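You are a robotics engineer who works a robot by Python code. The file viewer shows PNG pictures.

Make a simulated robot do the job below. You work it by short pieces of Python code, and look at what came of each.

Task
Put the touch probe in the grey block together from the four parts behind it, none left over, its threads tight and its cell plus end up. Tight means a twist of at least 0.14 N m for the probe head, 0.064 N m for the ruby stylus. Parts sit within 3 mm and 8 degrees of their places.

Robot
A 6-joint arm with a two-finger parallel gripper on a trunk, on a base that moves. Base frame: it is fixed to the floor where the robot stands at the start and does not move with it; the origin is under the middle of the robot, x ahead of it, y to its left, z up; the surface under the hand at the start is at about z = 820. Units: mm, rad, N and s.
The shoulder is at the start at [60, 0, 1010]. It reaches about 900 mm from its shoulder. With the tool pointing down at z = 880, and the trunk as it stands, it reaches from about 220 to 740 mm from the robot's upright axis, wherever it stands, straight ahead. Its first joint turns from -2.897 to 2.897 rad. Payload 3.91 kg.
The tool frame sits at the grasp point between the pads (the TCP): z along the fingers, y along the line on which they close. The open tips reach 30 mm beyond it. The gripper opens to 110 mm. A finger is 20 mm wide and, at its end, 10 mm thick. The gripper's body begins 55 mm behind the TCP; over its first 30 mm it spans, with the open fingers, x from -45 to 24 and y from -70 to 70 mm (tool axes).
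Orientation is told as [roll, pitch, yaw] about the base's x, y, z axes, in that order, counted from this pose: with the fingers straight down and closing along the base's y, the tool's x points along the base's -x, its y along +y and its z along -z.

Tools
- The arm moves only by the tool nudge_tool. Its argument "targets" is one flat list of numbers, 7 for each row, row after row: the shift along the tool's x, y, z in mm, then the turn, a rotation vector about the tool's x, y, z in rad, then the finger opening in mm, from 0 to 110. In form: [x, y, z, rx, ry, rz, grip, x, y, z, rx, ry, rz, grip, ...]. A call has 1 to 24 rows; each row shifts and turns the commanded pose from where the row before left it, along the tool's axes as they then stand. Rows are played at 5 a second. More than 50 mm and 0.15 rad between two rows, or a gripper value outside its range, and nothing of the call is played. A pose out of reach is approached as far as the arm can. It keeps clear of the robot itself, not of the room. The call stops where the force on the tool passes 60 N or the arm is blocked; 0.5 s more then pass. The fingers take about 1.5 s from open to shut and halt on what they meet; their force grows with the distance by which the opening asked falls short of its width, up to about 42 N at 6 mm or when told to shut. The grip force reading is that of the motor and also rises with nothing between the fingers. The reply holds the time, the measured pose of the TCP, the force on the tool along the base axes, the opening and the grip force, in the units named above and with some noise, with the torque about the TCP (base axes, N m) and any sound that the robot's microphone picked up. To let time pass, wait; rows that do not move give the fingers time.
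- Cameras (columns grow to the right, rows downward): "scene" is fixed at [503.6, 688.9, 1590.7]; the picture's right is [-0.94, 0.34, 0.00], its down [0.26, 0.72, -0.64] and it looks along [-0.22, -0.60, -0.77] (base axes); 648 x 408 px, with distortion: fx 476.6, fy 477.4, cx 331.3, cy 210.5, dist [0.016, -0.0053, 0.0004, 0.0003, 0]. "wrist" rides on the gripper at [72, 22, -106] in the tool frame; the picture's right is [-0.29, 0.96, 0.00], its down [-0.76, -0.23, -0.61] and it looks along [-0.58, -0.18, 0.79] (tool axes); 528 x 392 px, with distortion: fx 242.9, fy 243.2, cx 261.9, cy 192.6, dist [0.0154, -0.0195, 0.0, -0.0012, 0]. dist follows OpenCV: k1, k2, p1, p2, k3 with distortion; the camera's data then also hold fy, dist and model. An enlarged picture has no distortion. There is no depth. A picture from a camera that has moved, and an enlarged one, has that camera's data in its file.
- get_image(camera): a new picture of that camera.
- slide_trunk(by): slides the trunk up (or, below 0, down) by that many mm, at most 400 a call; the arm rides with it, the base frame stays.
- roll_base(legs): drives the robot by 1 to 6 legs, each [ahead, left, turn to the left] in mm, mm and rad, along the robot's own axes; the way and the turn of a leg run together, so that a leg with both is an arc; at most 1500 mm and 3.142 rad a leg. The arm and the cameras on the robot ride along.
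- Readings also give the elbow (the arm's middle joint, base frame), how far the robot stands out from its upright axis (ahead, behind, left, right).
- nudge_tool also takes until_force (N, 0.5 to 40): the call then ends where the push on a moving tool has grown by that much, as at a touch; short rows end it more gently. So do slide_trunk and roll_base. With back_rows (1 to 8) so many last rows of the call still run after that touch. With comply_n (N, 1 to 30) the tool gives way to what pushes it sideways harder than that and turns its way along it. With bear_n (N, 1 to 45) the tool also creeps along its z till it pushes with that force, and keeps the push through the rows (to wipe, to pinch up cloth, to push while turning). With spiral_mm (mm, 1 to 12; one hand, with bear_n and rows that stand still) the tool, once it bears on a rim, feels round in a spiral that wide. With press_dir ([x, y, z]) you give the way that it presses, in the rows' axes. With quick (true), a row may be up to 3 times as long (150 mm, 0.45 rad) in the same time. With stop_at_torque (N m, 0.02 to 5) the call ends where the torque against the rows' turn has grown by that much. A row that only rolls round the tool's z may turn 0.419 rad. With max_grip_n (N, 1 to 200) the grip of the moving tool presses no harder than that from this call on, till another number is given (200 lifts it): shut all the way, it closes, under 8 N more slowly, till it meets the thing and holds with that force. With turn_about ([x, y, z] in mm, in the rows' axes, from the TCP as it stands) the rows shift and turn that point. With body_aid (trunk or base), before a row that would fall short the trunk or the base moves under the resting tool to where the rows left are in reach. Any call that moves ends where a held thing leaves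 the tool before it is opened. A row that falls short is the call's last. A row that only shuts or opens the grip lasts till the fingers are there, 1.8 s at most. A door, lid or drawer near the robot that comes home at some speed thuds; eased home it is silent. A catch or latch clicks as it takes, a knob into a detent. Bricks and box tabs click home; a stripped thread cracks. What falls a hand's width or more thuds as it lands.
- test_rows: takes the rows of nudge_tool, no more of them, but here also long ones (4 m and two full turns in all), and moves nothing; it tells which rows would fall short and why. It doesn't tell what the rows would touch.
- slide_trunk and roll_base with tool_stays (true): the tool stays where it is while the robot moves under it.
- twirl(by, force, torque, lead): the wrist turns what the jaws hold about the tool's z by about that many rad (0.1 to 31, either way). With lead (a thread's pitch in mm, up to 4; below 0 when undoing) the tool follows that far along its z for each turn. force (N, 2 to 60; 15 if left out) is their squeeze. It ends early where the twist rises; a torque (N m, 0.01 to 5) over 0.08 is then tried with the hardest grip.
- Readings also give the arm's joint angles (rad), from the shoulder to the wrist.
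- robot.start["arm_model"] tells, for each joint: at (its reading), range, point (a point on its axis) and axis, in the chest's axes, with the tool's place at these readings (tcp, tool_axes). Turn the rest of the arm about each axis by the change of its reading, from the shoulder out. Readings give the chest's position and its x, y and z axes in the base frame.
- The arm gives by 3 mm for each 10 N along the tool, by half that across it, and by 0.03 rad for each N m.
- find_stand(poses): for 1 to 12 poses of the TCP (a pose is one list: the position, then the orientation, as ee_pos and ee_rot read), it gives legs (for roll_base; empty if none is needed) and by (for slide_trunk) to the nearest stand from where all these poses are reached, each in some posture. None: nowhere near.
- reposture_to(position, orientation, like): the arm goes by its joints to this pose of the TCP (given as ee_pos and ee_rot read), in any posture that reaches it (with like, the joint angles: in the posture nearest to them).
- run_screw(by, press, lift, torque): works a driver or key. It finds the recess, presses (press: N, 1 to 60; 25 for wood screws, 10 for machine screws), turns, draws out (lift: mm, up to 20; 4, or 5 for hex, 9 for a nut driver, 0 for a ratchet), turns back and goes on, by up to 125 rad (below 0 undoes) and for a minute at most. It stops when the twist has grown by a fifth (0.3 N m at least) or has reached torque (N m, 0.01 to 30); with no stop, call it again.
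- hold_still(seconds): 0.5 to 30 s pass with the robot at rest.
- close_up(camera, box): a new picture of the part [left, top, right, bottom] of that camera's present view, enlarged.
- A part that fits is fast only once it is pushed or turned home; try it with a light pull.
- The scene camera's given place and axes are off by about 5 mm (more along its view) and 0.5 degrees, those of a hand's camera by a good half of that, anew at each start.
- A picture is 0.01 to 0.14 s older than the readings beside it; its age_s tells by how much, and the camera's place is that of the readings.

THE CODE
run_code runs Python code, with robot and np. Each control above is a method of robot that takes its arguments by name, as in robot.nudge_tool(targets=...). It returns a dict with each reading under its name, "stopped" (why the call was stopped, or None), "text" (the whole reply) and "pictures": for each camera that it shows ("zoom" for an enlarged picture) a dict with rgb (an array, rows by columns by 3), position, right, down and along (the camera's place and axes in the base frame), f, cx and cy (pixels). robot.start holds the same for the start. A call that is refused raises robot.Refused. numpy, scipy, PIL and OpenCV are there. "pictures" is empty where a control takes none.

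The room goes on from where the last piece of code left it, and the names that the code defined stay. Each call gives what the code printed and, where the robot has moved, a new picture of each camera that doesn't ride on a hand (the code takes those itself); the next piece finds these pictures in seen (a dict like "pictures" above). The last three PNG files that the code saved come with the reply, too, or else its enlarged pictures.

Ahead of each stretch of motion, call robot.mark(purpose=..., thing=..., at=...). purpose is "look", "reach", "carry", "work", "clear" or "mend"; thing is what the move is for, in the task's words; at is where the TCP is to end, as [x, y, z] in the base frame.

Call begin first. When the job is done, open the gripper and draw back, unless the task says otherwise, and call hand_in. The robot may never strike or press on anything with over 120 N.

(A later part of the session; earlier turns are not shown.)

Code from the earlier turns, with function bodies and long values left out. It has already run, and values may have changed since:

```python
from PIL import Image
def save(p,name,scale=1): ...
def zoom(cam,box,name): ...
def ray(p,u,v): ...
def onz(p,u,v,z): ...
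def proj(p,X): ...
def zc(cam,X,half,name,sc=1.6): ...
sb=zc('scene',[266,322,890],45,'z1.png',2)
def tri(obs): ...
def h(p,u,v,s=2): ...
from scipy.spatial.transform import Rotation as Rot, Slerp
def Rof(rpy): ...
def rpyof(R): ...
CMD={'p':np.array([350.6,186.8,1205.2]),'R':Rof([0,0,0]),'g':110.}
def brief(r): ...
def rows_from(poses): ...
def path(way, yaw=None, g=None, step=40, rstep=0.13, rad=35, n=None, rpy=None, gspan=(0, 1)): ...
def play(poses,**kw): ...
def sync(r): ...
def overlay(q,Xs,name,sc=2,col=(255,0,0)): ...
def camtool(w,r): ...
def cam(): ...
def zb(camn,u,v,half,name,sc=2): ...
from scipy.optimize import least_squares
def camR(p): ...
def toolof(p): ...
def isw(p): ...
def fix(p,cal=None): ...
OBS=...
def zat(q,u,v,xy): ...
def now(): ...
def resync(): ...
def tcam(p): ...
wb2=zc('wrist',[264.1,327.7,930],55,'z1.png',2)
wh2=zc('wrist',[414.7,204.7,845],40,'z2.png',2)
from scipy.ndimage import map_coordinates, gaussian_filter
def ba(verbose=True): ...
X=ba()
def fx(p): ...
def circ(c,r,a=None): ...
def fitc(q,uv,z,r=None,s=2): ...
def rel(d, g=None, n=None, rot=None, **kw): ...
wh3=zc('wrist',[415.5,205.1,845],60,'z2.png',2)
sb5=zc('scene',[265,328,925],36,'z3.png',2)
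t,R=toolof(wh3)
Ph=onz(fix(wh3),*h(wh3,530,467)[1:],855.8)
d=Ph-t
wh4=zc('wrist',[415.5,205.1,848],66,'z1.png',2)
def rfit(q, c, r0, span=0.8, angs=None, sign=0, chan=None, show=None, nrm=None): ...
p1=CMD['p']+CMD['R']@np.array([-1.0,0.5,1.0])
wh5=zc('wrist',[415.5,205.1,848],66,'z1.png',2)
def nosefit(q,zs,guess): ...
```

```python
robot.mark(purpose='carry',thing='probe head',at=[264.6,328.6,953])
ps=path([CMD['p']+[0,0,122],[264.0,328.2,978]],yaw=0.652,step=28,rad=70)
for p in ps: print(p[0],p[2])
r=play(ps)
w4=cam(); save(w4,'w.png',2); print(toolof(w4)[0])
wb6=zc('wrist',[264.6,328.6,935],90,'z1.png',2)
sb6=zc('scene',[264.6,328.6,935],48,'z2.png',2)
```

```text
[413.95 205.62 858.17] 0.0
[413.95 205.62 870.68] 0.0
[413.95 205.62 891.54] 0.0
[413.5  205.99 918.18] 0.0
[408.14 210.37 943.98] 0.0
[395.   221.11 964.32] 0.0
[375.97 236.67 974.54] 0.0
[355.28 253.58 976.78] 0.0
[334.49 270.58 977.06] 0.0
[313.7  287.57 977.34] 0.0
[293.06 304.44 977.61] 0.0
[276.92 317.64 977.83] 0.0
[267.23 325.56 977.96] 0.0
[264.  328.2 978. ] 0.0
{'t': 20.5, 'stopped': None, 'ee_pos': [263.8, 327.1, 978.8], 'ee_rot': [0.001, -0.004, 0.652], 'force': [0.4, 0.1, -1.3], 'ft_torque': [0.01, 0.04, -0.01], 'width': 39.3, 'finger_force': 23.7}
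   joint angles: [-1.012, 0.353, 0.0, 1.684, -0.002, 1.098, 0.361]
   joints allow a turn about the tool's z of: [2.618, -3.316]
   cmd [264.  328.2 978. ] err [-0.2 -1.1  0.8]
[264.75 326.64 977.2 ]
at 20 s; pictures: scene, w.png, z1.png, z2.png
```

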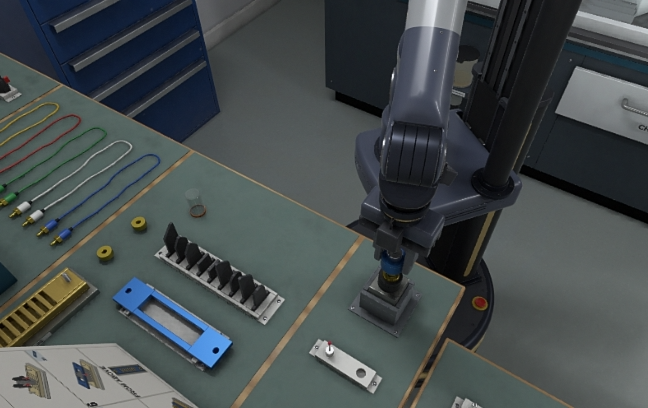

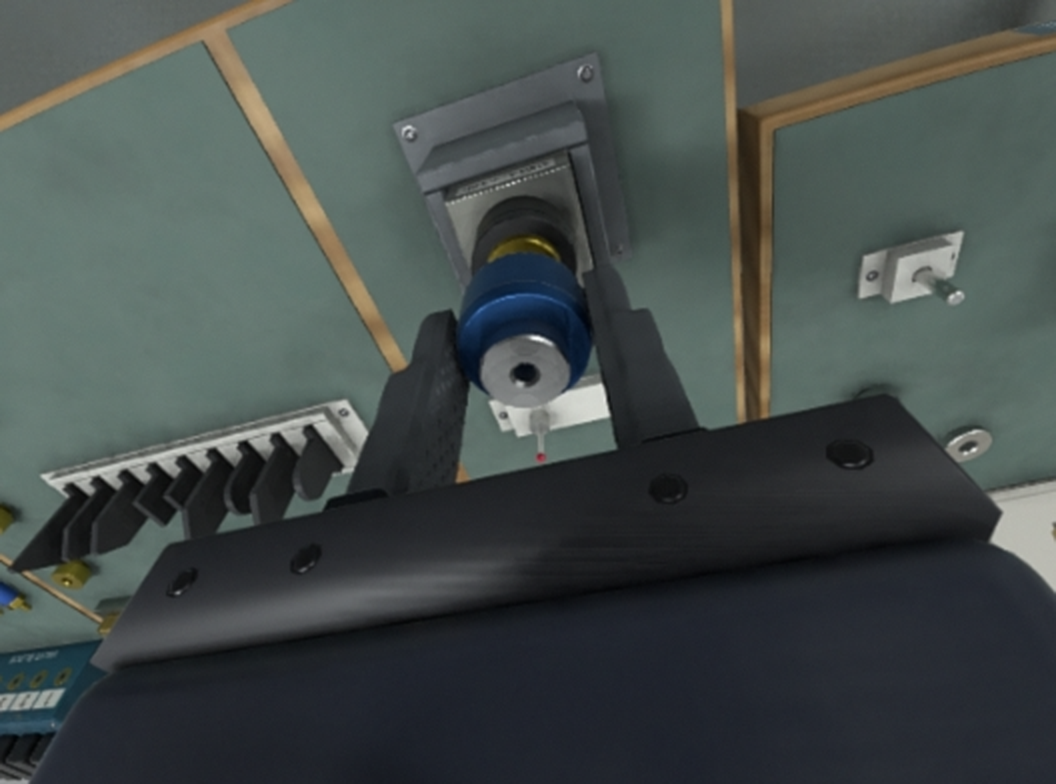

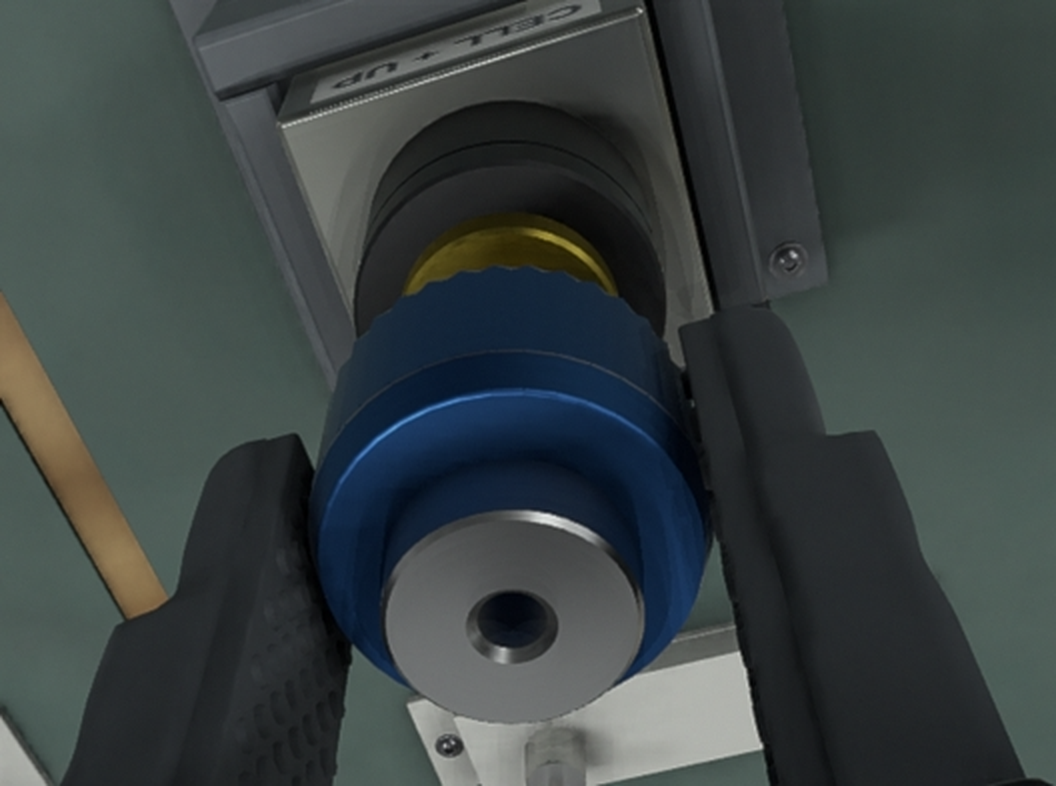

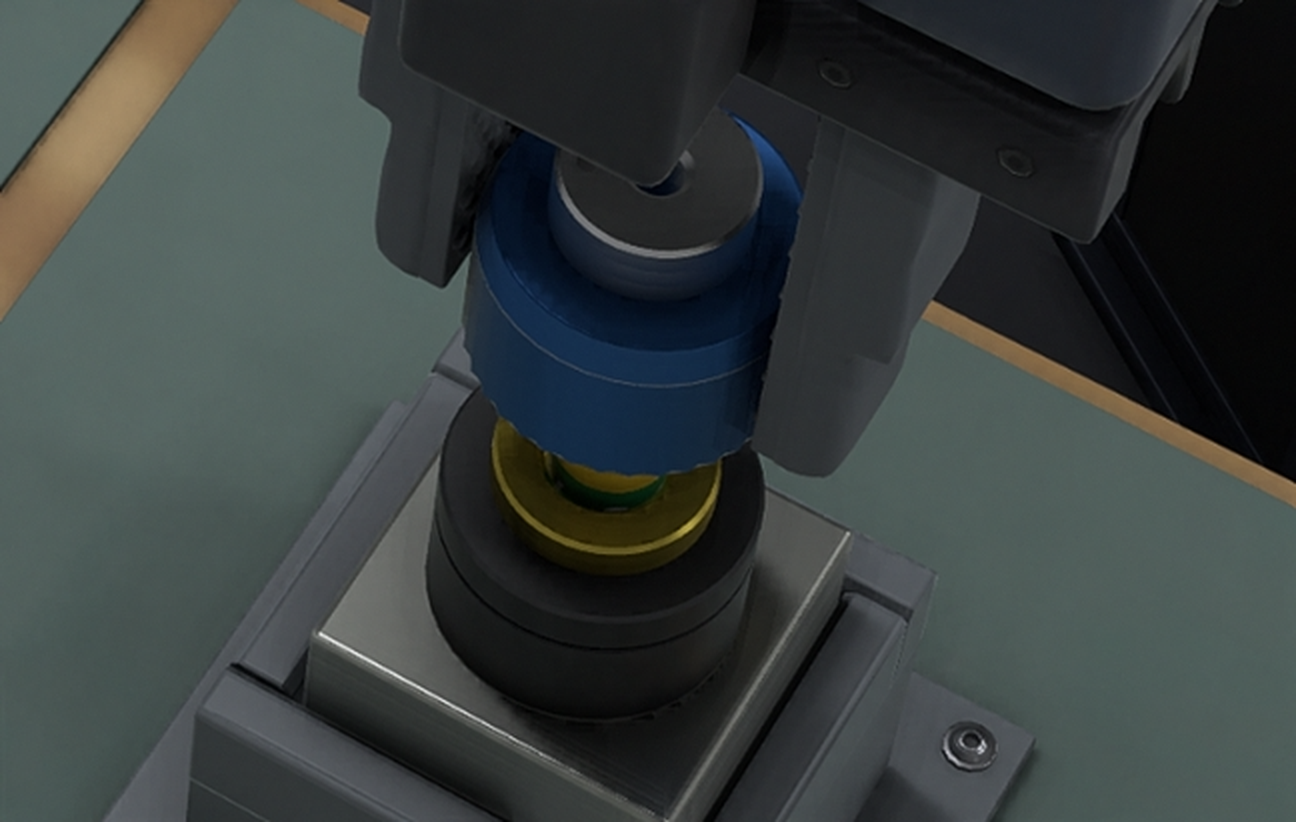

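```python
Sb=fix(sb5)
print('brass',rfit(Sb,[264.7,328.6,917.8],13.4,.8,angs=np.arange(-60,190,5)))
print('seam pre',[ (z,rfit(fix(sb),[265.2,328.1,z],20,.8,angs=np.arange(-10,130,4),sign=-1)[0],rfit(fx(wb2),[265.2,328.1,z],20,.8,angs=np.arange(140,270,4),sign=-1)[0]) for z in(905,906,907)])
print('brass pre',rfit(fix(sb),[265.2,328.1,917.8],13.4,.8,angs=np.arange(-60,190,5)))
Q=fix(wb6);S=fix(sb6)
print('w brass',fitc(Q,[(406,293),(510,227),(616,291),(450,245),(570,243)],917.3,14),'s brass',fitc(S,[(492,455),(605,556),(717,480),(530,527),(680,530)],917.3,14))
print('w seam',fitc(Q,[(375,215),(510,141),(645,217),(430,165),(590,162)],906,20),'s seam',fitc(S,[(440,520),(600,648),(750,565),(500,612),(700,620)],906,20))
for z in(964,965,966,967):
    print(z,fitc(Q,[(520,350),(340,440),(670,412),(420,372),(610,372)],z),fitc(S,[(650,385),(485,280),(760,350),(550,357),(720,374)],z))
print('hole',tri([(Q,*h(wb6,512,627)[1:]),(S,*h(sb6,658,166)[1:])]))
```

```text
brass (array([264.97, 328.99,  13.78]), 0.062801753010298)
seam pre [(905, array([264.66, 327.61,  19.92]), array([265.44, 328.31,  19.9 ])), (906, array([264.99, 328.14,  19.91]), array([265.06, 328.15,  19.81])), (907, array([265.36, 328.67,  19.87]), array([264.67, 328.  ,  19.72]))]
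brass pre (array([265.  , 328.18,  13.96]), 0.03078342148267854)
w brass (array([264.94, 327.1 ,  14.  ]), np.float64(0.06607962435742998)) s brass (array([265.11, 328.39,  14.  ]), np.float64(0.4490712427664185))
w seam (array([264.69, 326.88,  20.  ]), np.float64(0.21601007737415046)) s seam (array([264.86, 328.67,  20.  ]), np.float64(0.24690728885167346))
964 (array([263.51, 326.73,  19.3 ]), np.float64(0.10569706075377994)) (array([265.67, 329.28,  18.95]), np.float64(0.09129414978999151))
965 (array([262.91, 326.49,  19.13]), np.float64(0.10479360765069856)) (array([266.04, 329.86,  18.92]), np.float64(0.09114838829225747))
966 (array([262.3 , 326.26,  18.97]), np.float64(0.10389015453048245)) (array([266.42, 330.44,  18.89]), np.float64(0.09100262687675453))
967 (array([261.7 , 326.02,  18.8 ]), np.float64(0.10298670139400201)) (array([266.8 , 331.02,  18.86]), np.float64(0.09085686544009519))
hole (array([264.36, 327.12, 977.66]), [0.49, 0.49])
at 20 s; pictures: none, as the robot has not moved
```

```python
def bodyreg(wq,sq,wa=np.arange(150,265,3),sa=np.arange(5,115,3),verbose=True):
    S=fix(sq);Q=fix(wq)
    def seam(q,c,a):
        # dark line: fit both flanks
        for sp in(2.0,0.6):
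            a1=rfit(q,np.r_[c[:2],906],19.9,sp,angs=a,sign=-1)[0]; c=a1
        return c
    return S,Q
def linefit(q,c,r0,span,angs,dark=True,rfix=None):
    img=gaussian_filter(q['rgb'].astype(float).sum(2),0.7); c=np.array(c,float);P=[]
    for a in np.radians(angs):
        rs=np.linspace(r0-span,r0+span,81); Xs=c+np.outer(rs,[np.cos(a),np.sin(a),0]); uv=proj(q,Xs)
        I=map_coordinates(img,[uv[:,1],uv[:,0]],order=3)
        px=np.linalg.norm(uv[-1]-uv[0])/80
        s=gaussian_filter(I,0.3/px,mode='nearest')-gaussian_filter(I,2/px,mode='nearest')
        P.append(Xs[np.argmin(s) if dark else np.argmax(s)])
    P=np.array(P); f=lambda x:np.linalg.norm(P[:,:2]-x[:2],axis=1)-(rfix or x[2])
    o=least_squares(f,np.r_[c[:2],r0],loss='cauchy',f_scale=0.08)
    return o.x,round(float(np.median(abs(o.fun))),3)
print(linefit(fix(sb),[265,328.1,906],19.9,.7,np.arange(-5,125,3)),linefit(fx(wb2),[265,328.1,906],19.9,.7,np.arange(145,265,3)))
cs=linefit(S,[264.86,328.67,906],19.9,.7,np.arange(0,120,3)); cw=linefit(Q,[264.7,326.9,906],19.9,.7,np.arange(145,260,3)); print(cs,cw)
cs=linefit(S,[264.86,328.67,906],19.9,.7,np.arange(0,120,3),rfix=20)[0]; cw=linefit(Q,[264.7,326.9,906],19.9,.7,np.arange(145,260,3),rfix=20)[0]; print(cs,cw)
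Q2=dict(Q);Q2['position']=Q['position']+np.r_[cs[:2]-cw[:2],0]
for z in(962,963,964):
    g=fitc(Q2,[(520,350),(340,440),(670,412),(420,372),(610,372)],z)[0]; g2=fitc(S,[(650,385),(485,280),(760,350),(550,357),(720,374)],z)[0]
    print(z,linefit(Q2,np.r_[g[:2],z],g[2],.6,np.arange(135,265,3),False),linefit(S,np.r_[g2[:2],z],g2[2],.6,np.arange(-10,100,3),False))
print('hole',tri([(Q2,*h(wb6,512,627)[1:]),(S,*h(sb6,658,166)[1:])]))
for z in (963,):print('on table',linefit(fix(wh3),[415.4,205.16,841],19.5,1,np.arange(140,270,3),False))
```

```text
(array([265.03, 328.19,  20.13]), 0.021) (array([265.  , 328.13,  19.94]), 0.009)
(array([264.98, 328.81,  20.16]), 0.016) (array([264.45, 326.71,  19.76]), 0.015)
[265.08 328.97  19.9 ] [264.7  326.82  19.9 ]
962 (array([265.48, 329.02,  19.95]), 0.022) (array([263.93, 327.45,  19.93]), 0.027)
963 (array([264.87, 328.78,  19.78]), 0.021) (array([264.31, 328.03,  19.89]), 0.027)
964 (array([264.27, 328.55,  19.61]), 0.022) (array([264.69, 328.62,  19.86]), 0.026)
hole (array([264.45, 328.46, 978.85]), [0.21, 0.21])
on table (array([415.54, 205.21,  19.7 ]), 0.023)
at 20 s; pictures: none, as the robot has not moved
```

```python
r=rel([0.5,0.35,-22],n=5,until_force=5)
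wb7=zc('wrist',[264.6,328.6,925],80,'z1.png',2)
sb7=zc('scene',[264.6,328.6,925],48,'z2.png',2)
def headstate(wq,sq,zs,c0=(264.9,328.8),wa=None,sa=np.arange(-10,100,3),yaw=0.652):
    S=fix(sq);Q=fix(wq); dy=np.degrees(yaw-0.652)
    cs=linefit(S,[*c0,906],19.9,1.5,np.arange(0,120,3),rfix=20.1)[0]; cs=linefit(S,[*cs[:2],906],20,.6,np.arange(0,120,3),rfix=20.1)[0]
    cw=linefit(Q,[*c0,906],19.9,2,np.arange(160,250,3)+dy,rfix=19.9)[0]; cw=linefit(Q,[*cw[:2],906],19.9,.6,np.arange(160,250,3)+dy,rfix=19.9)[0]
    print('body',cs[:2],cw[:2])
    Q['position']=Q['position']+np.r_[cs[:2]-cw[:2],0]
    for z in zs:
        a=linefit(Q,[*cs[:2],z],19.8,1.5,np.arange(140,260,3)+dy,False,rfix=19.75); b=linefit(S,[*cs[:2],z],19.8,1.5,sa,False,rfix=19.85)
        print(z,a[0][:2],a[1],b[0][:2],b[1])
    return Q,S
headstate(wb7,sb7,(940,941,942,943));
```

```text
{'t': 21.9, 'stopped': None, 'ee_pos': [266.2, 328.7, 954.5], 'ee_rot': [0.001, -0.004, 0.652], 'force': [0.5, 0.1, -0.7], 'ft_torque': [-0.05, -0.01, 0.06], 'width': 39.3, 'finger_force': 23.2}
   joint angles: [-1.012, 0.394, 0.0, 1.712, -0.002, 1.03, 0.36]
   joints allow a turn about the tool's z of: [2.618, -3.316]
   cmd [264.5  328.55 956.  ] err [ 1.7   0.15 -1.5 ]
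body [264.99 328.84] [265.21 328.02]
940 [266.1  329.65] 0.026 [265.96 329.72] 0.025
941 [265.68 329.5 ] 0.025 [266.5  328.64] 0.345
942 [265.25 329.34] 0.04 [263.98 330.11] 0.482
943 [264.8  329.22] 0.055 [263.63 328.09] 0.37
at 22 s; pictures: scene, z1.png, z2.png
```

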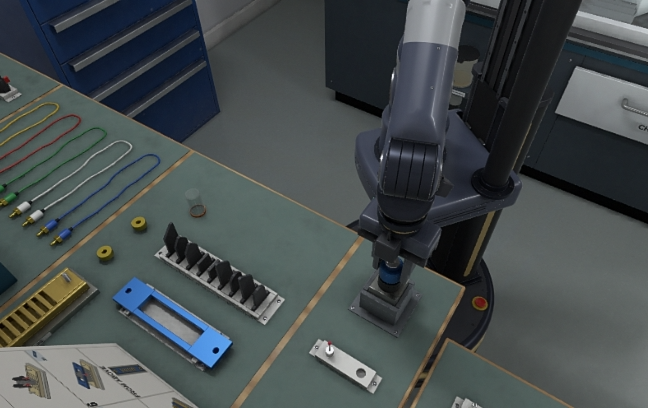

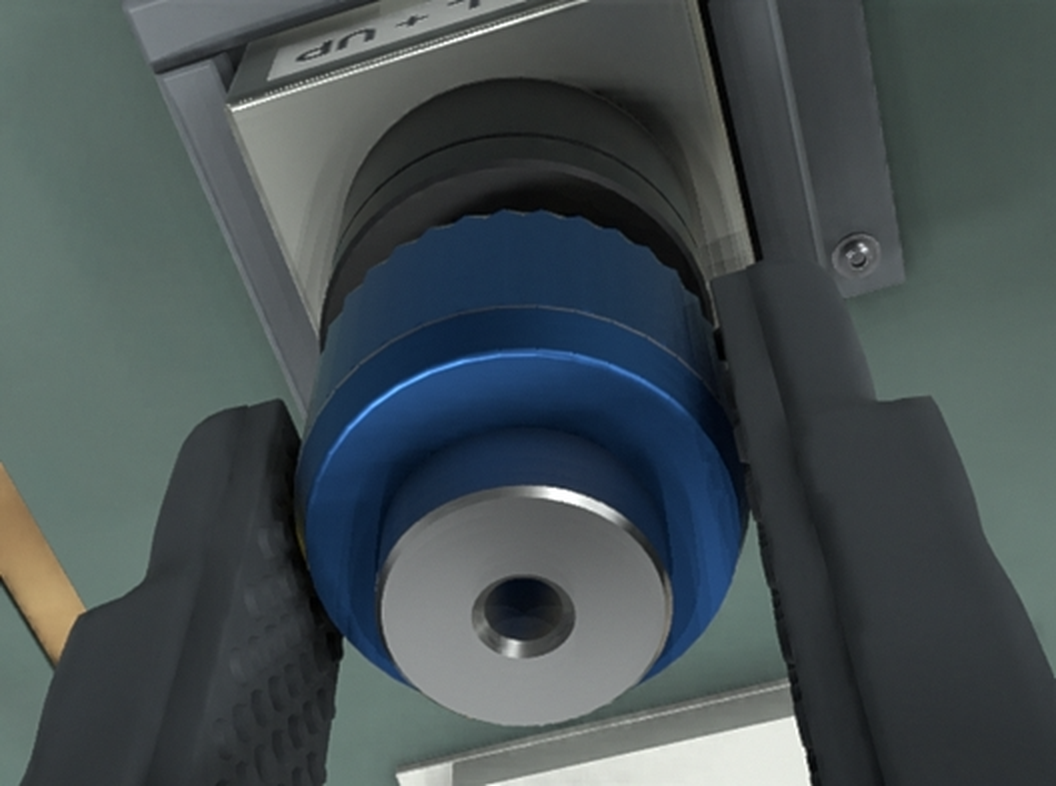

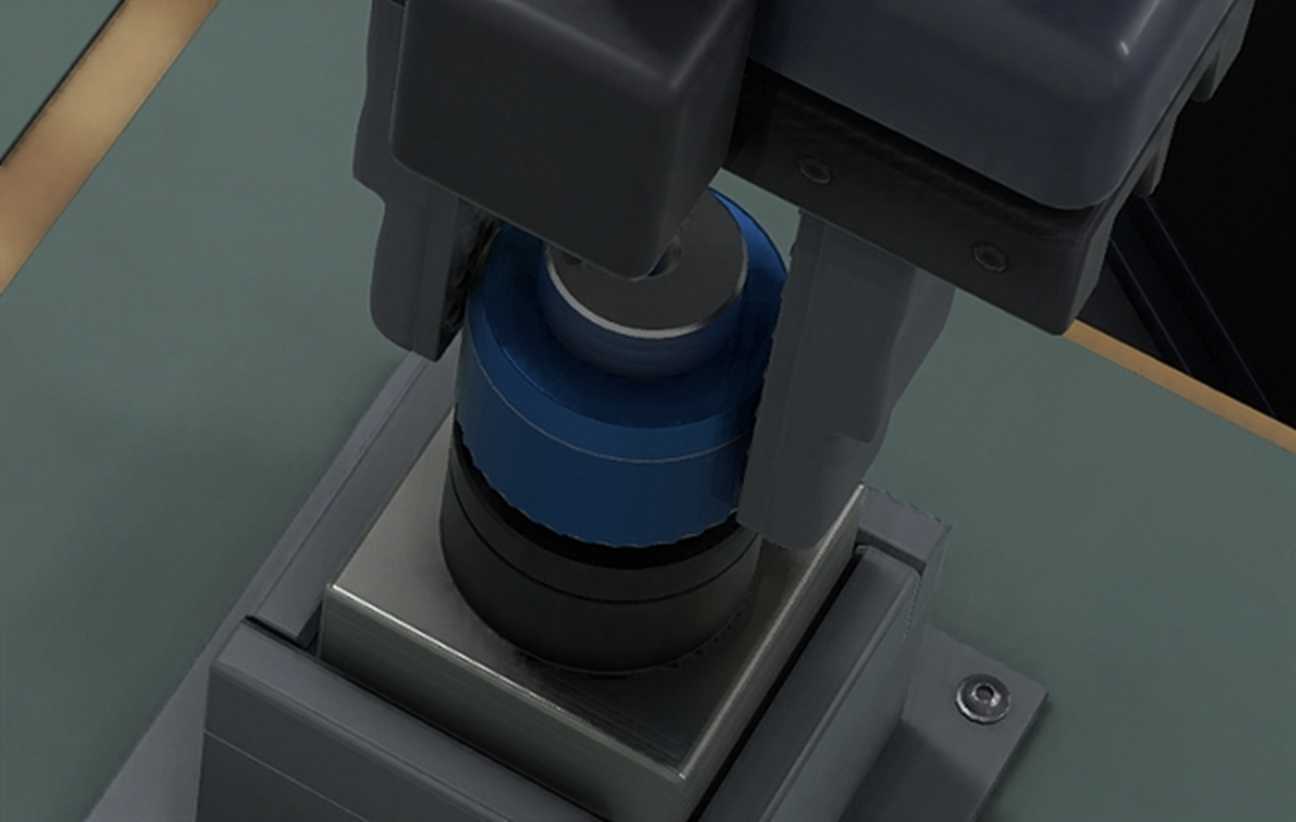

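```python
p1=CMD['p']+[-0.9,-0.75,-0.3]
r=play([(p1,CMD['R'],0.)]+[(p1+[0,0,-1.2*k],CMD['R'],0.) for k in range(1,7)],until_force=5)
wb8=zc('wrist',[264.6,328.6,925],80,'z1.png',2)
sb8=zc('scene',[264.6,328.6,925],48,'z2.png',2)
headstate(wb8,sb8,(936,937,938,939));
```

```text
{'t': 23.6, 'stopped': "stopped in row 6: the force on the tool changed by as much as was asked; the commanded pose now lies on the row's line, as far along as the tool got", 'ee_pos': [264.9, 327.5, 950.6], 'ee_rot': [0.001, -0.004, 0.652], 'force': [0.8, -1.0, -0.6], 'ft_torque': [0.0, 0.01, 0.0], 'width': 39.3, 'finger_force': 23.7}
   joint angles: [-1.012, 0.4, 0.0, 1.721, -0.002, 1.014, 0.361]
   joints allow a turn about the tool's z of: [2.618, -3.316]
   stopped in row 6: the force on the tool changed by as much as was asked; the commanded pose now lies on the row's line, as far along as the tool got
   cmd [263.6 327.8 948.5] err [ 1.3 -0.3  2.1]
body [264.93 328.77] [265.07 328.07]
936 [264.67 328.66] 0.028 [264.99 328.92] 0.021
937 [264.23 328.54] 0.055 [265.33 329.45] 0.023
938 [263.8  328.38] 0.069 [265.67 329.95] 0.024
939 [263.45 328.25] 0.049 [266.07 329.19] 0.252
at 24 s; pictures: scene, z1.png, z2.png
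```

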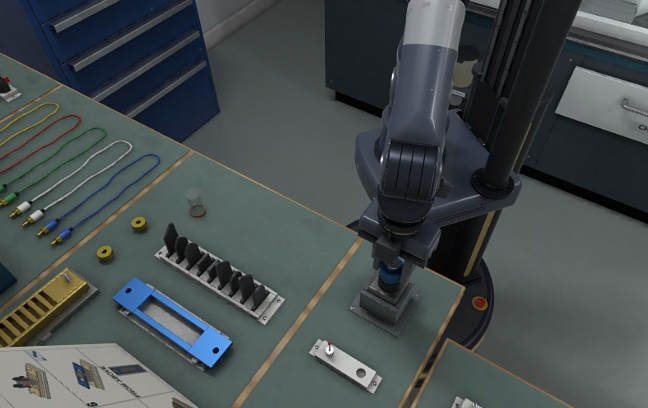

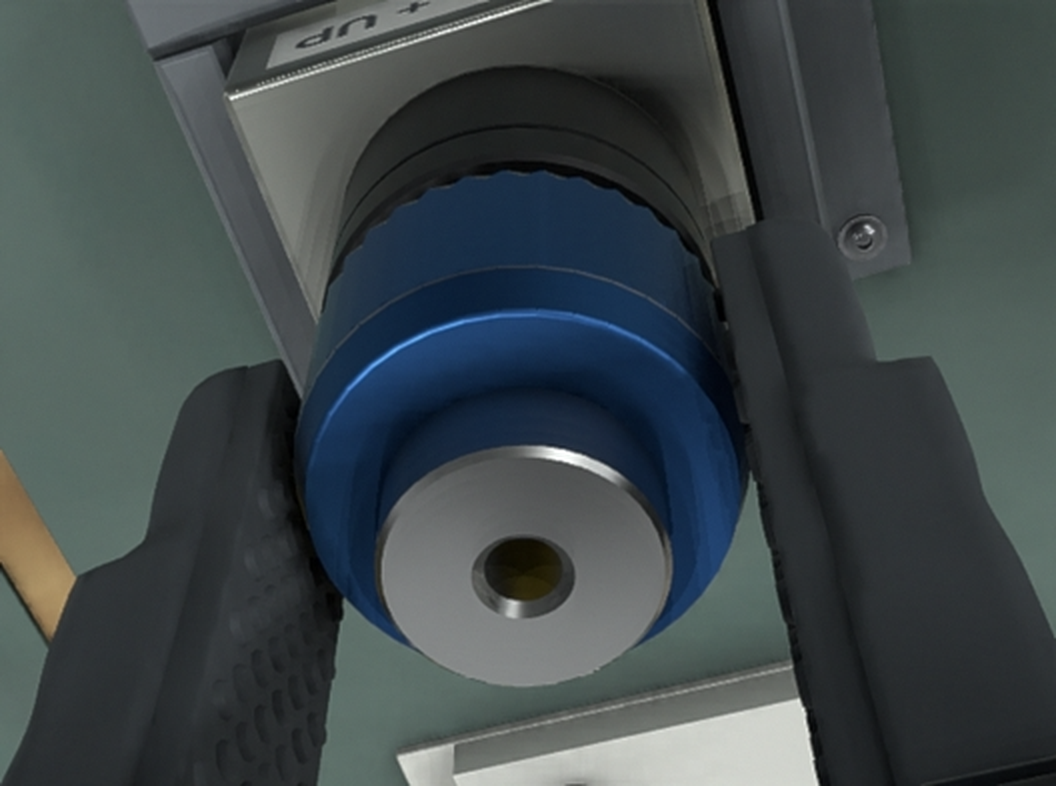

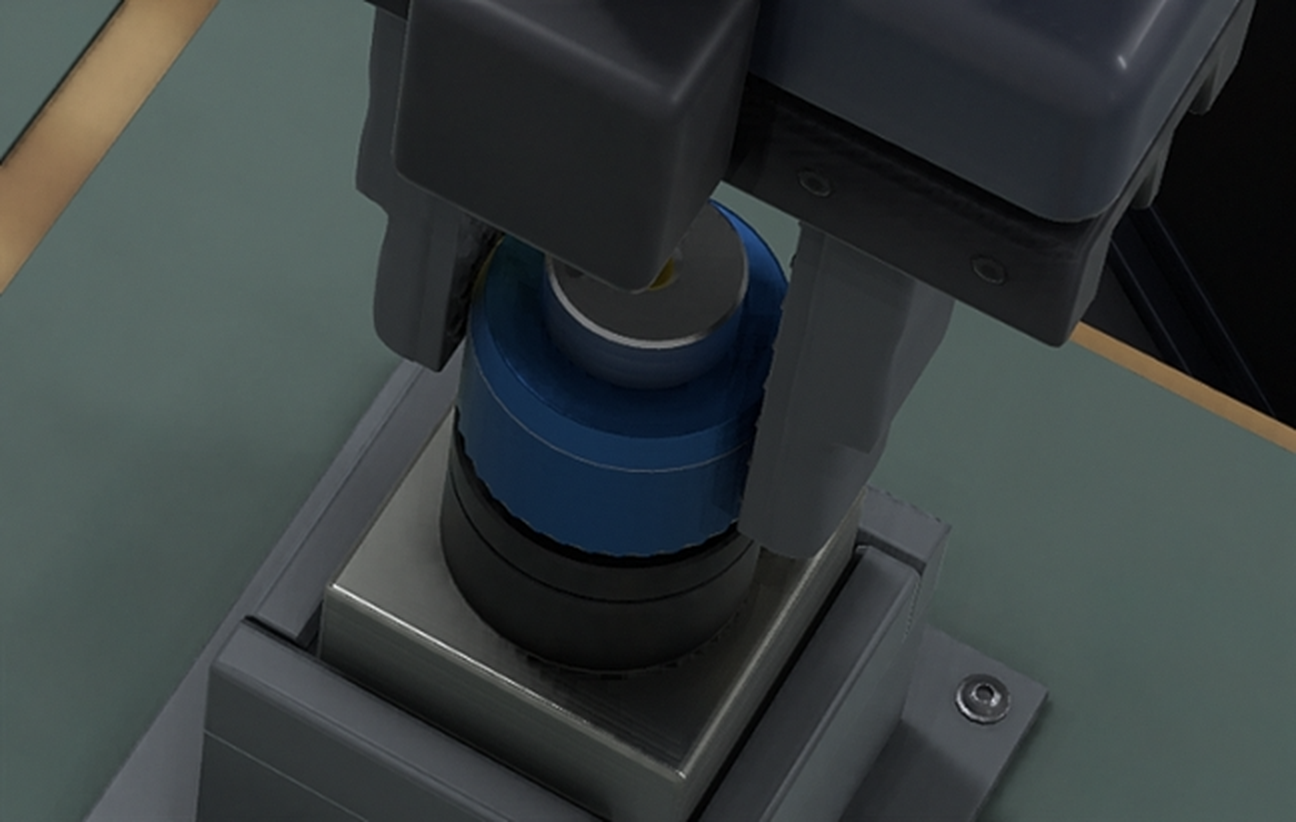

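```python
CMD['p']=np.array([264.6,327.8,950.5])
robot.mark(purpose='work',thing='probe head',at=[264.6,328,948])
def roll(a,n,g=0.,dz=0.,**kw):
    ps=[(CMD['p']+[0,0,-dz*k/n],CMD['R']@Rot.from_rotvec([0,0,a*k/n]).as_matrix(),g) for k in range(1,n+1)]
    return play(ps,**kw)
r=roll(2.4,10,bear_n=4,stop_at_torque=0.1)
wb9=zc('wrist',[264.6,328.6,925],80,'z1.png',2)
sb9=zc('scene',[264.6,328.6,925],48,'z2.png',2)
print(toolof(wb9)[0])
```

```text
{'t': 26.1, 'stopped': None, 'ee_pos': [265.1, 327.9, 950.2], 'ee_rot': [0.002, -0.001, -1.755], 'force': [1.1, 0.3, 4.0], 'ft_torque': [0.05, 0.02, 0.04], 'width': 39.3, 'finger_force': 23.9}
   joint angles: [-1.012, 0.405, 0.0, 1.717, -0.002, 1.019, 2.772]
   joints allow a turn about the tool's z of: [0.175, -5.76]
   cmd [264.6 327.8 950.5] err [ 0.5  0.1 -0.3]
[265.47 328.27 948.3 ]
at 26 s; pictures: scene, z1.png, z2.png
```

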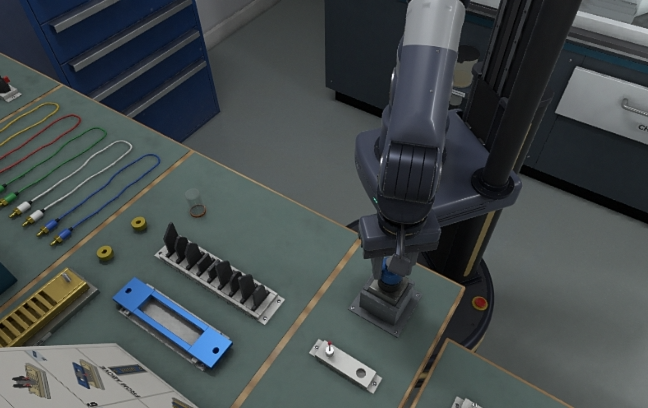

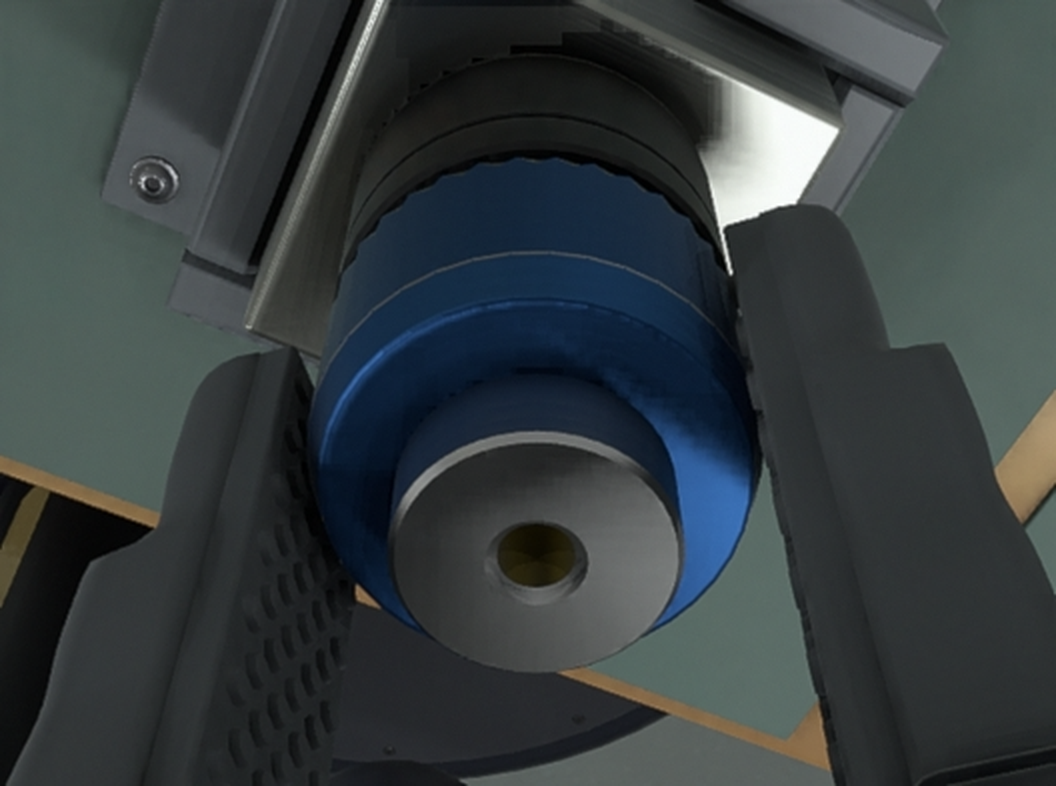

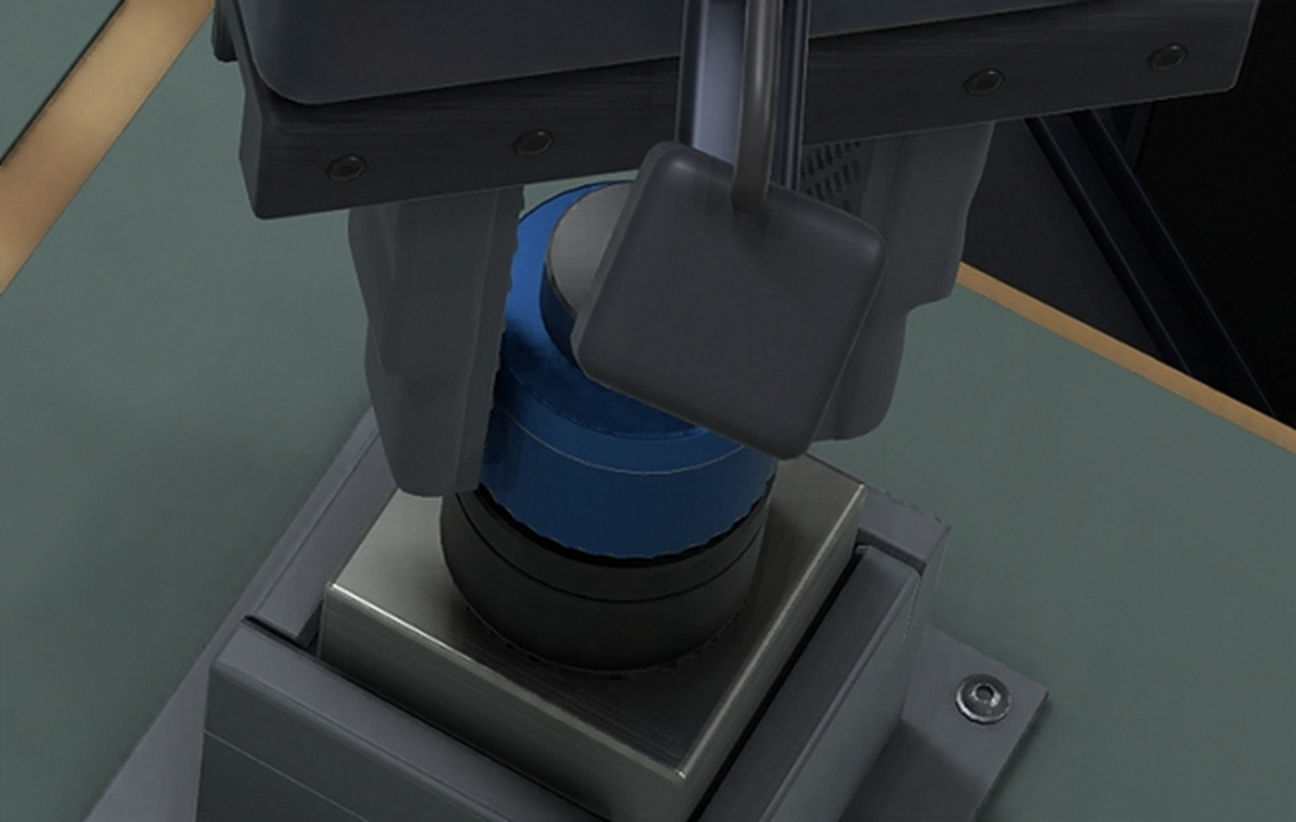

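```python
def headz(sq,sa=np.arange(15,95,2),z0=935,span=2.5,c0=(264.9,328.8)):
    S=fix(sq)
    cs=linefit(S,[*c0,906],19.9,1.5,np.arange(10,110,3),rfix=20.1)[0]; cs=linefit(S,[*cs[:2],906],20.1,.5,np.arange(10,110,3),rfix=20.1)[0]
    img=gaussian_filter(S['rgb'].astype(float)[...,0],0.6)
    zs=np.arange(z0-span,z0+span,0.02); out=[]
    for z in zs:
        uv=proj(S,circ([*cs[:2],z],19.85,np.radians(sa))); out.append(map_coordinates(img,[uv[:,1],uv[:,0]],order=3).mean())
    out=np.array(out); out-=gaussian_filter(out,50,mode='nearest')
    return cs[:2],round(zs[np.argmax(out)],2)
print(headz(sb8),headz(sb9))
```

```text
(array([264.91, 328.8 ]), np.float64(935.76)) (array([264.92, 328.76]), np.float64(935.32))
at 26 s; pictures: none, as the robot has not moved
```

```python
r=robot.nudge_tool if False else None
r=robot.twirl(by=18,force=15,torque=0.2,lead=1.2); brief(r)
wb10=zc('wrist',[264.6,328.6,925],80,'z1.png',2)
sb10=zc('scene',[264.6,328.6,925],48,'z2.png',2)
print(toolof(wb10)[0]); print(headz(sb10,z0=934))
```

```text
{'t': 87.1, 'stopped': None, 'ee_pos': [264.8, 328.7, 948.7], 'ee_rot': [-0.003, -0.012, -1.593], 'force': [-0.6, 0.6, 0.3], 'ft_torque': [0.0, 0.0, 0.01], 'width': 60.4, 'finger_force': 0.0}
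   mean force: [0.1, -0.21, -0.24]
   joint angles: [-1.011, 0.412, 0.0, 1.712, -0.003, 1.03, 2.608]
   fingers rolled: 15.533
   strokes: 6
[267.23 328.54 946.99]
(array([265.11, 328.16]), np.float64(932.88))
at 87 s; pictures: scene, z1.png, z2.png
```

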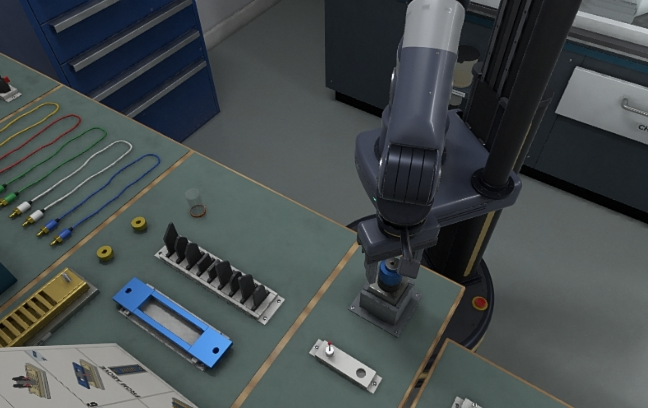

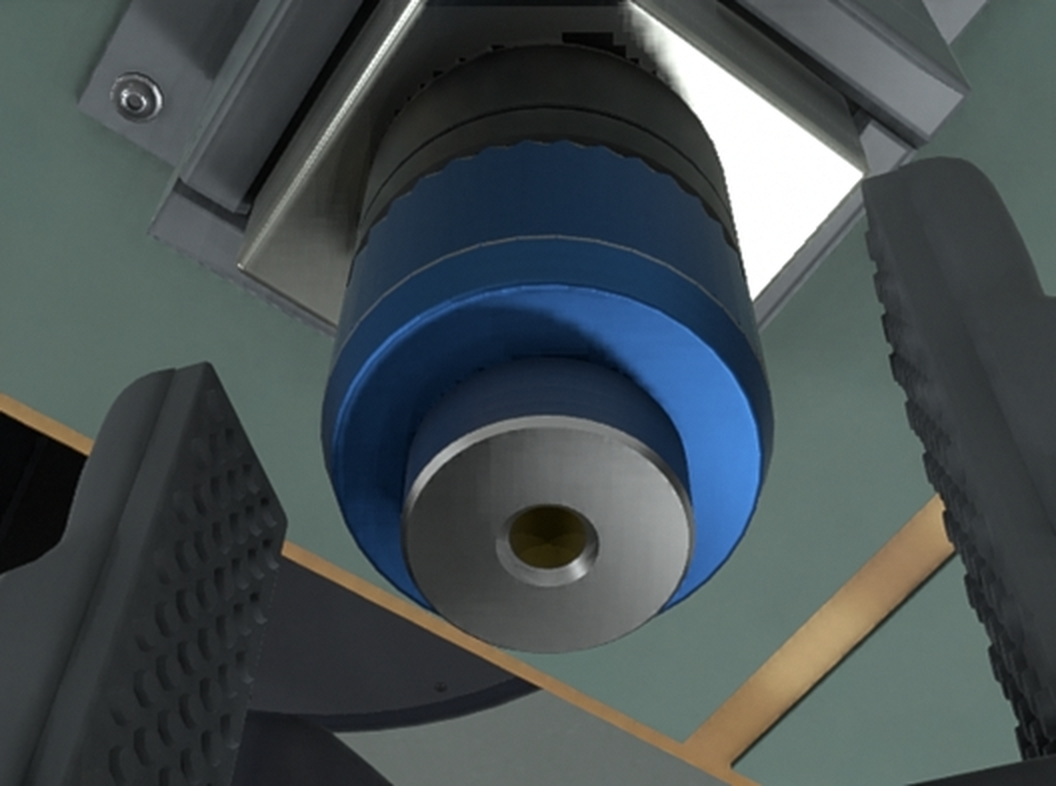

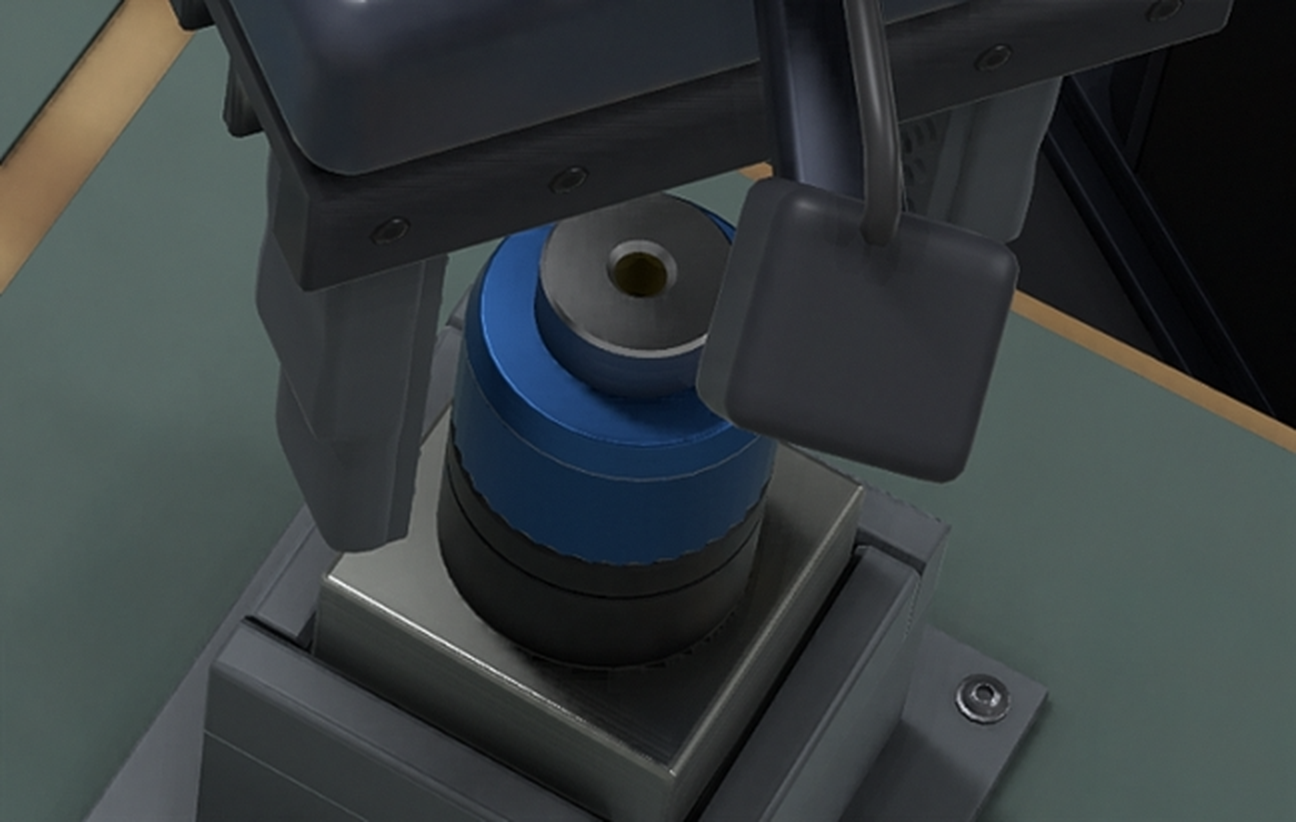

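```python
print(r['text']); print([k for k in r if k not in('text','pictures')])
```

```text
t: 87.1
ee_pos: [264.8, 328.7, 948.7]
ee_rot: [-0.003, -0.012, -1.593]
force: [-0.6, 0.6, 0.3]
mean force: [0.1, -0.21, -0.24]
ft_torque: [0.0, 0.0, 0.01]
width: 60.4
finger_force: 0.0
joint angles: [-1.011, 0.412, 0.0, 1.712, -0.003, 1.03, 2.608]
elbow: [121.8, 100.4, 1358.2]
trunk travel left (down, up): [-450.0, 140.0]
robot x, y, heading: [1.0, -2.9, 0.001]
stands out: [323.0, 296.0, 428.0, 296.0]
chest position: [0.1, 0.4, 1009.5]
chest axes: [[1.0, 0.0, -0.0002], [0.0, 1.0, -0.0012], [0.0002, 0.0012, 1.0]]
fingers rolled: 15.533
strokes: 6
['stopped', 't', 'ee_pos', 'ee_rot', 'force', 'mean force', 'ft_torque', 'width', 'finger_force', 'joint angles', 'elbow', 'trunk travel left (down, up)', 'robot x, y, heading', 'stands out', 'chest position', 'chest axes', 'fingers rolled', 'strokes']
at 87 s; pictures: none, as the robot has not moved
```

```python
r=robot.twirl(by=6,force=15,torque=0.2,lead=1.0); brief(r)
wb11=zc('wrist',[264.6,328.6,925],80,'z1.png',2)
sb11=zc('scene',[264.6,328.6,925],48,'z2.png',2)
print(toolof(wb11)[0]); print(headz(sb11,z0=934))
```

```text
{'t': 111.5, 'stopped': 'the twist at the wrist rose to the torque asked for', 'ee_pos': [264.6, 329.6, 950.3], 'ee_rot': [0.002, 0.016, 1.473], 'force': [-0.3, 0.3, 0.3], 'ft_torque': [0.0, 0.0, -0.03], 'width': 60.0, 'finger_force': 0.1}
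   mean force: [0.27, 0.15, -0.35]
   joint angles: [-1.016, 0.412, 0.0, 1.707, -0.007, 1.038, -0.454]
   fingers rolled: 0.838
   strokes: 2
   stopped: the twist at the wrist rose to the torque asked for
[265.52 327.02 949.97]
(array([265.1 , 328.17]), np.float64(932.76))
at 112 s; pictures: scene, z1.png, z2.png
```

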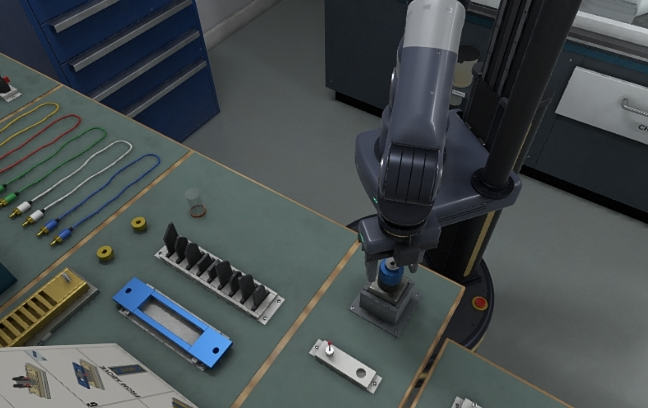

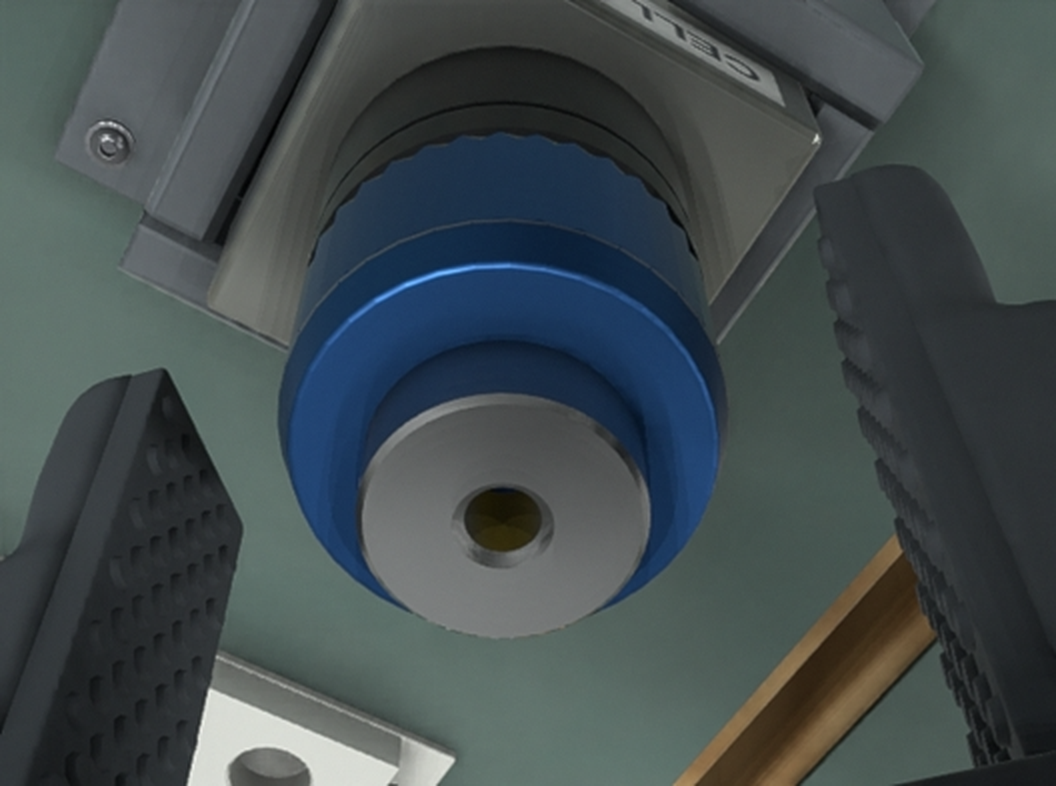

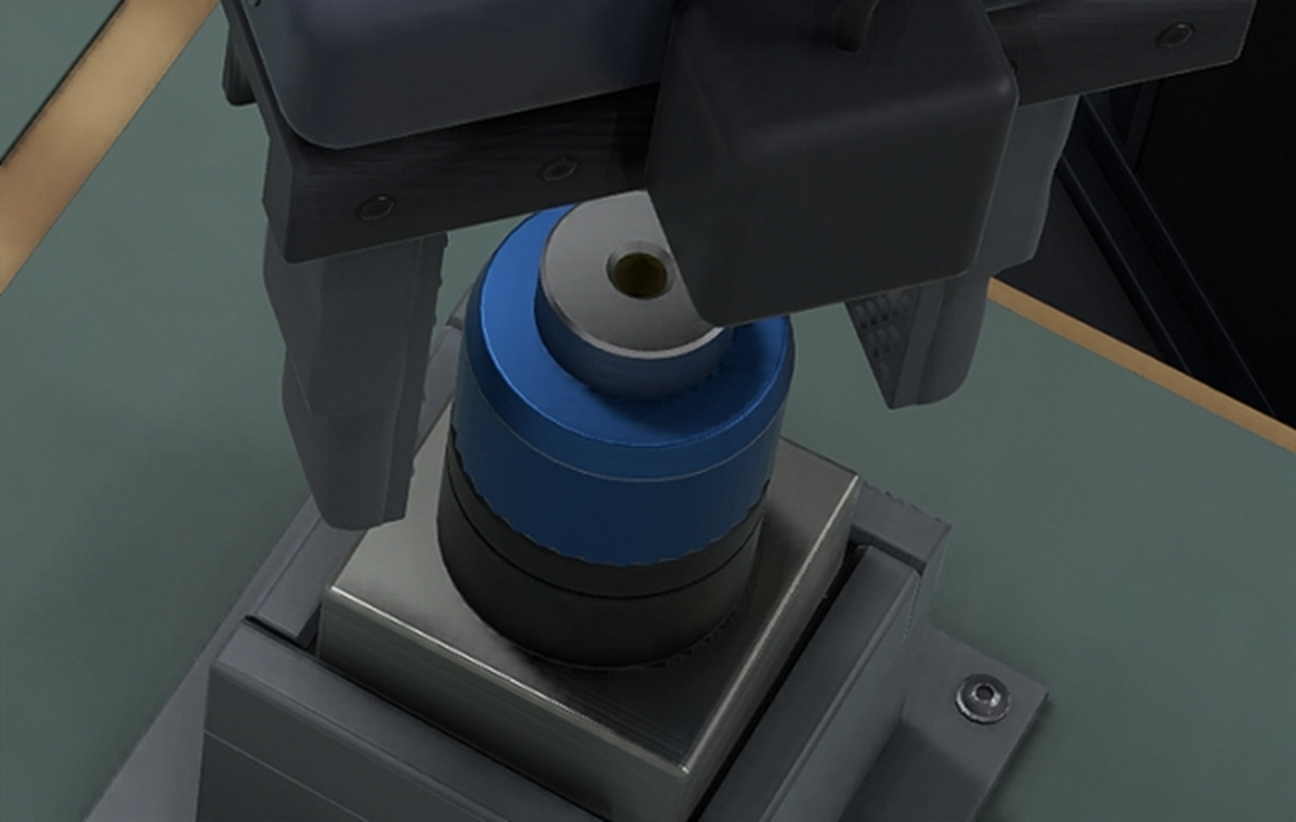

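```python
for n,q,cs in(('sb',sb,[(366,478),(738,682),(932,372)]),('sb8',sb8,[(333,586),(683,777),(863,487)]),('sb10',sb10,[(327,578),(673,775),(863,487)]),('sb11',sb11,[(330,590),(686,770),(858,477)])):
    P=np.array([onz(fix(q),*h(q,u,v)[1:],888.4) for u,v in cs])
    d=P[2]-P[0]; print(n,(P[0]+P[2])/2,np.linalg.norm(P[1]-P[0]),np.degrees(np.arctan2(d[1],d[0])))
def side(qs,box,name,sc=4):
    ims=[Image.fromarray(np.clip((q['rgb'][box[1]:box[3],box[0]:box[2]]/255.)**0.7*300,0,255).astype('uint8')).resize(((box[2]-box[0])*sc,(box[3]-box[1])*sc),Image.LANCZOS) for q in qs]
    o=Image.new('RGB',(sum(i.width for i in ims),ims[0].height)); x=0
    for i in ims: o.paste(i,(x,0)); x+=i.width
    o.save(name)
side([sb10,sb11],[130,220,470,411],'z1.png',2)
a=zb('wrist',200,90,45,'z2.png'); b=zb('wrist',300,80,45,'z3.png')
```

```text
sb [264.95 328.41 888.4 ] 49.29509492376851 171.88676252308522
sb8 [264.92 329.13 888.4 ] 49.470007828185125 171.8503882634635
sb10 [265.05 328.47 888.4 ] 49.52895782646089 170.80816535625107
sb11 [265.19 328.55 888.4 ] 49.38310989841888 173.50858695611592
at 112 s; pictures: z1.png, z2.png, z3.png
```

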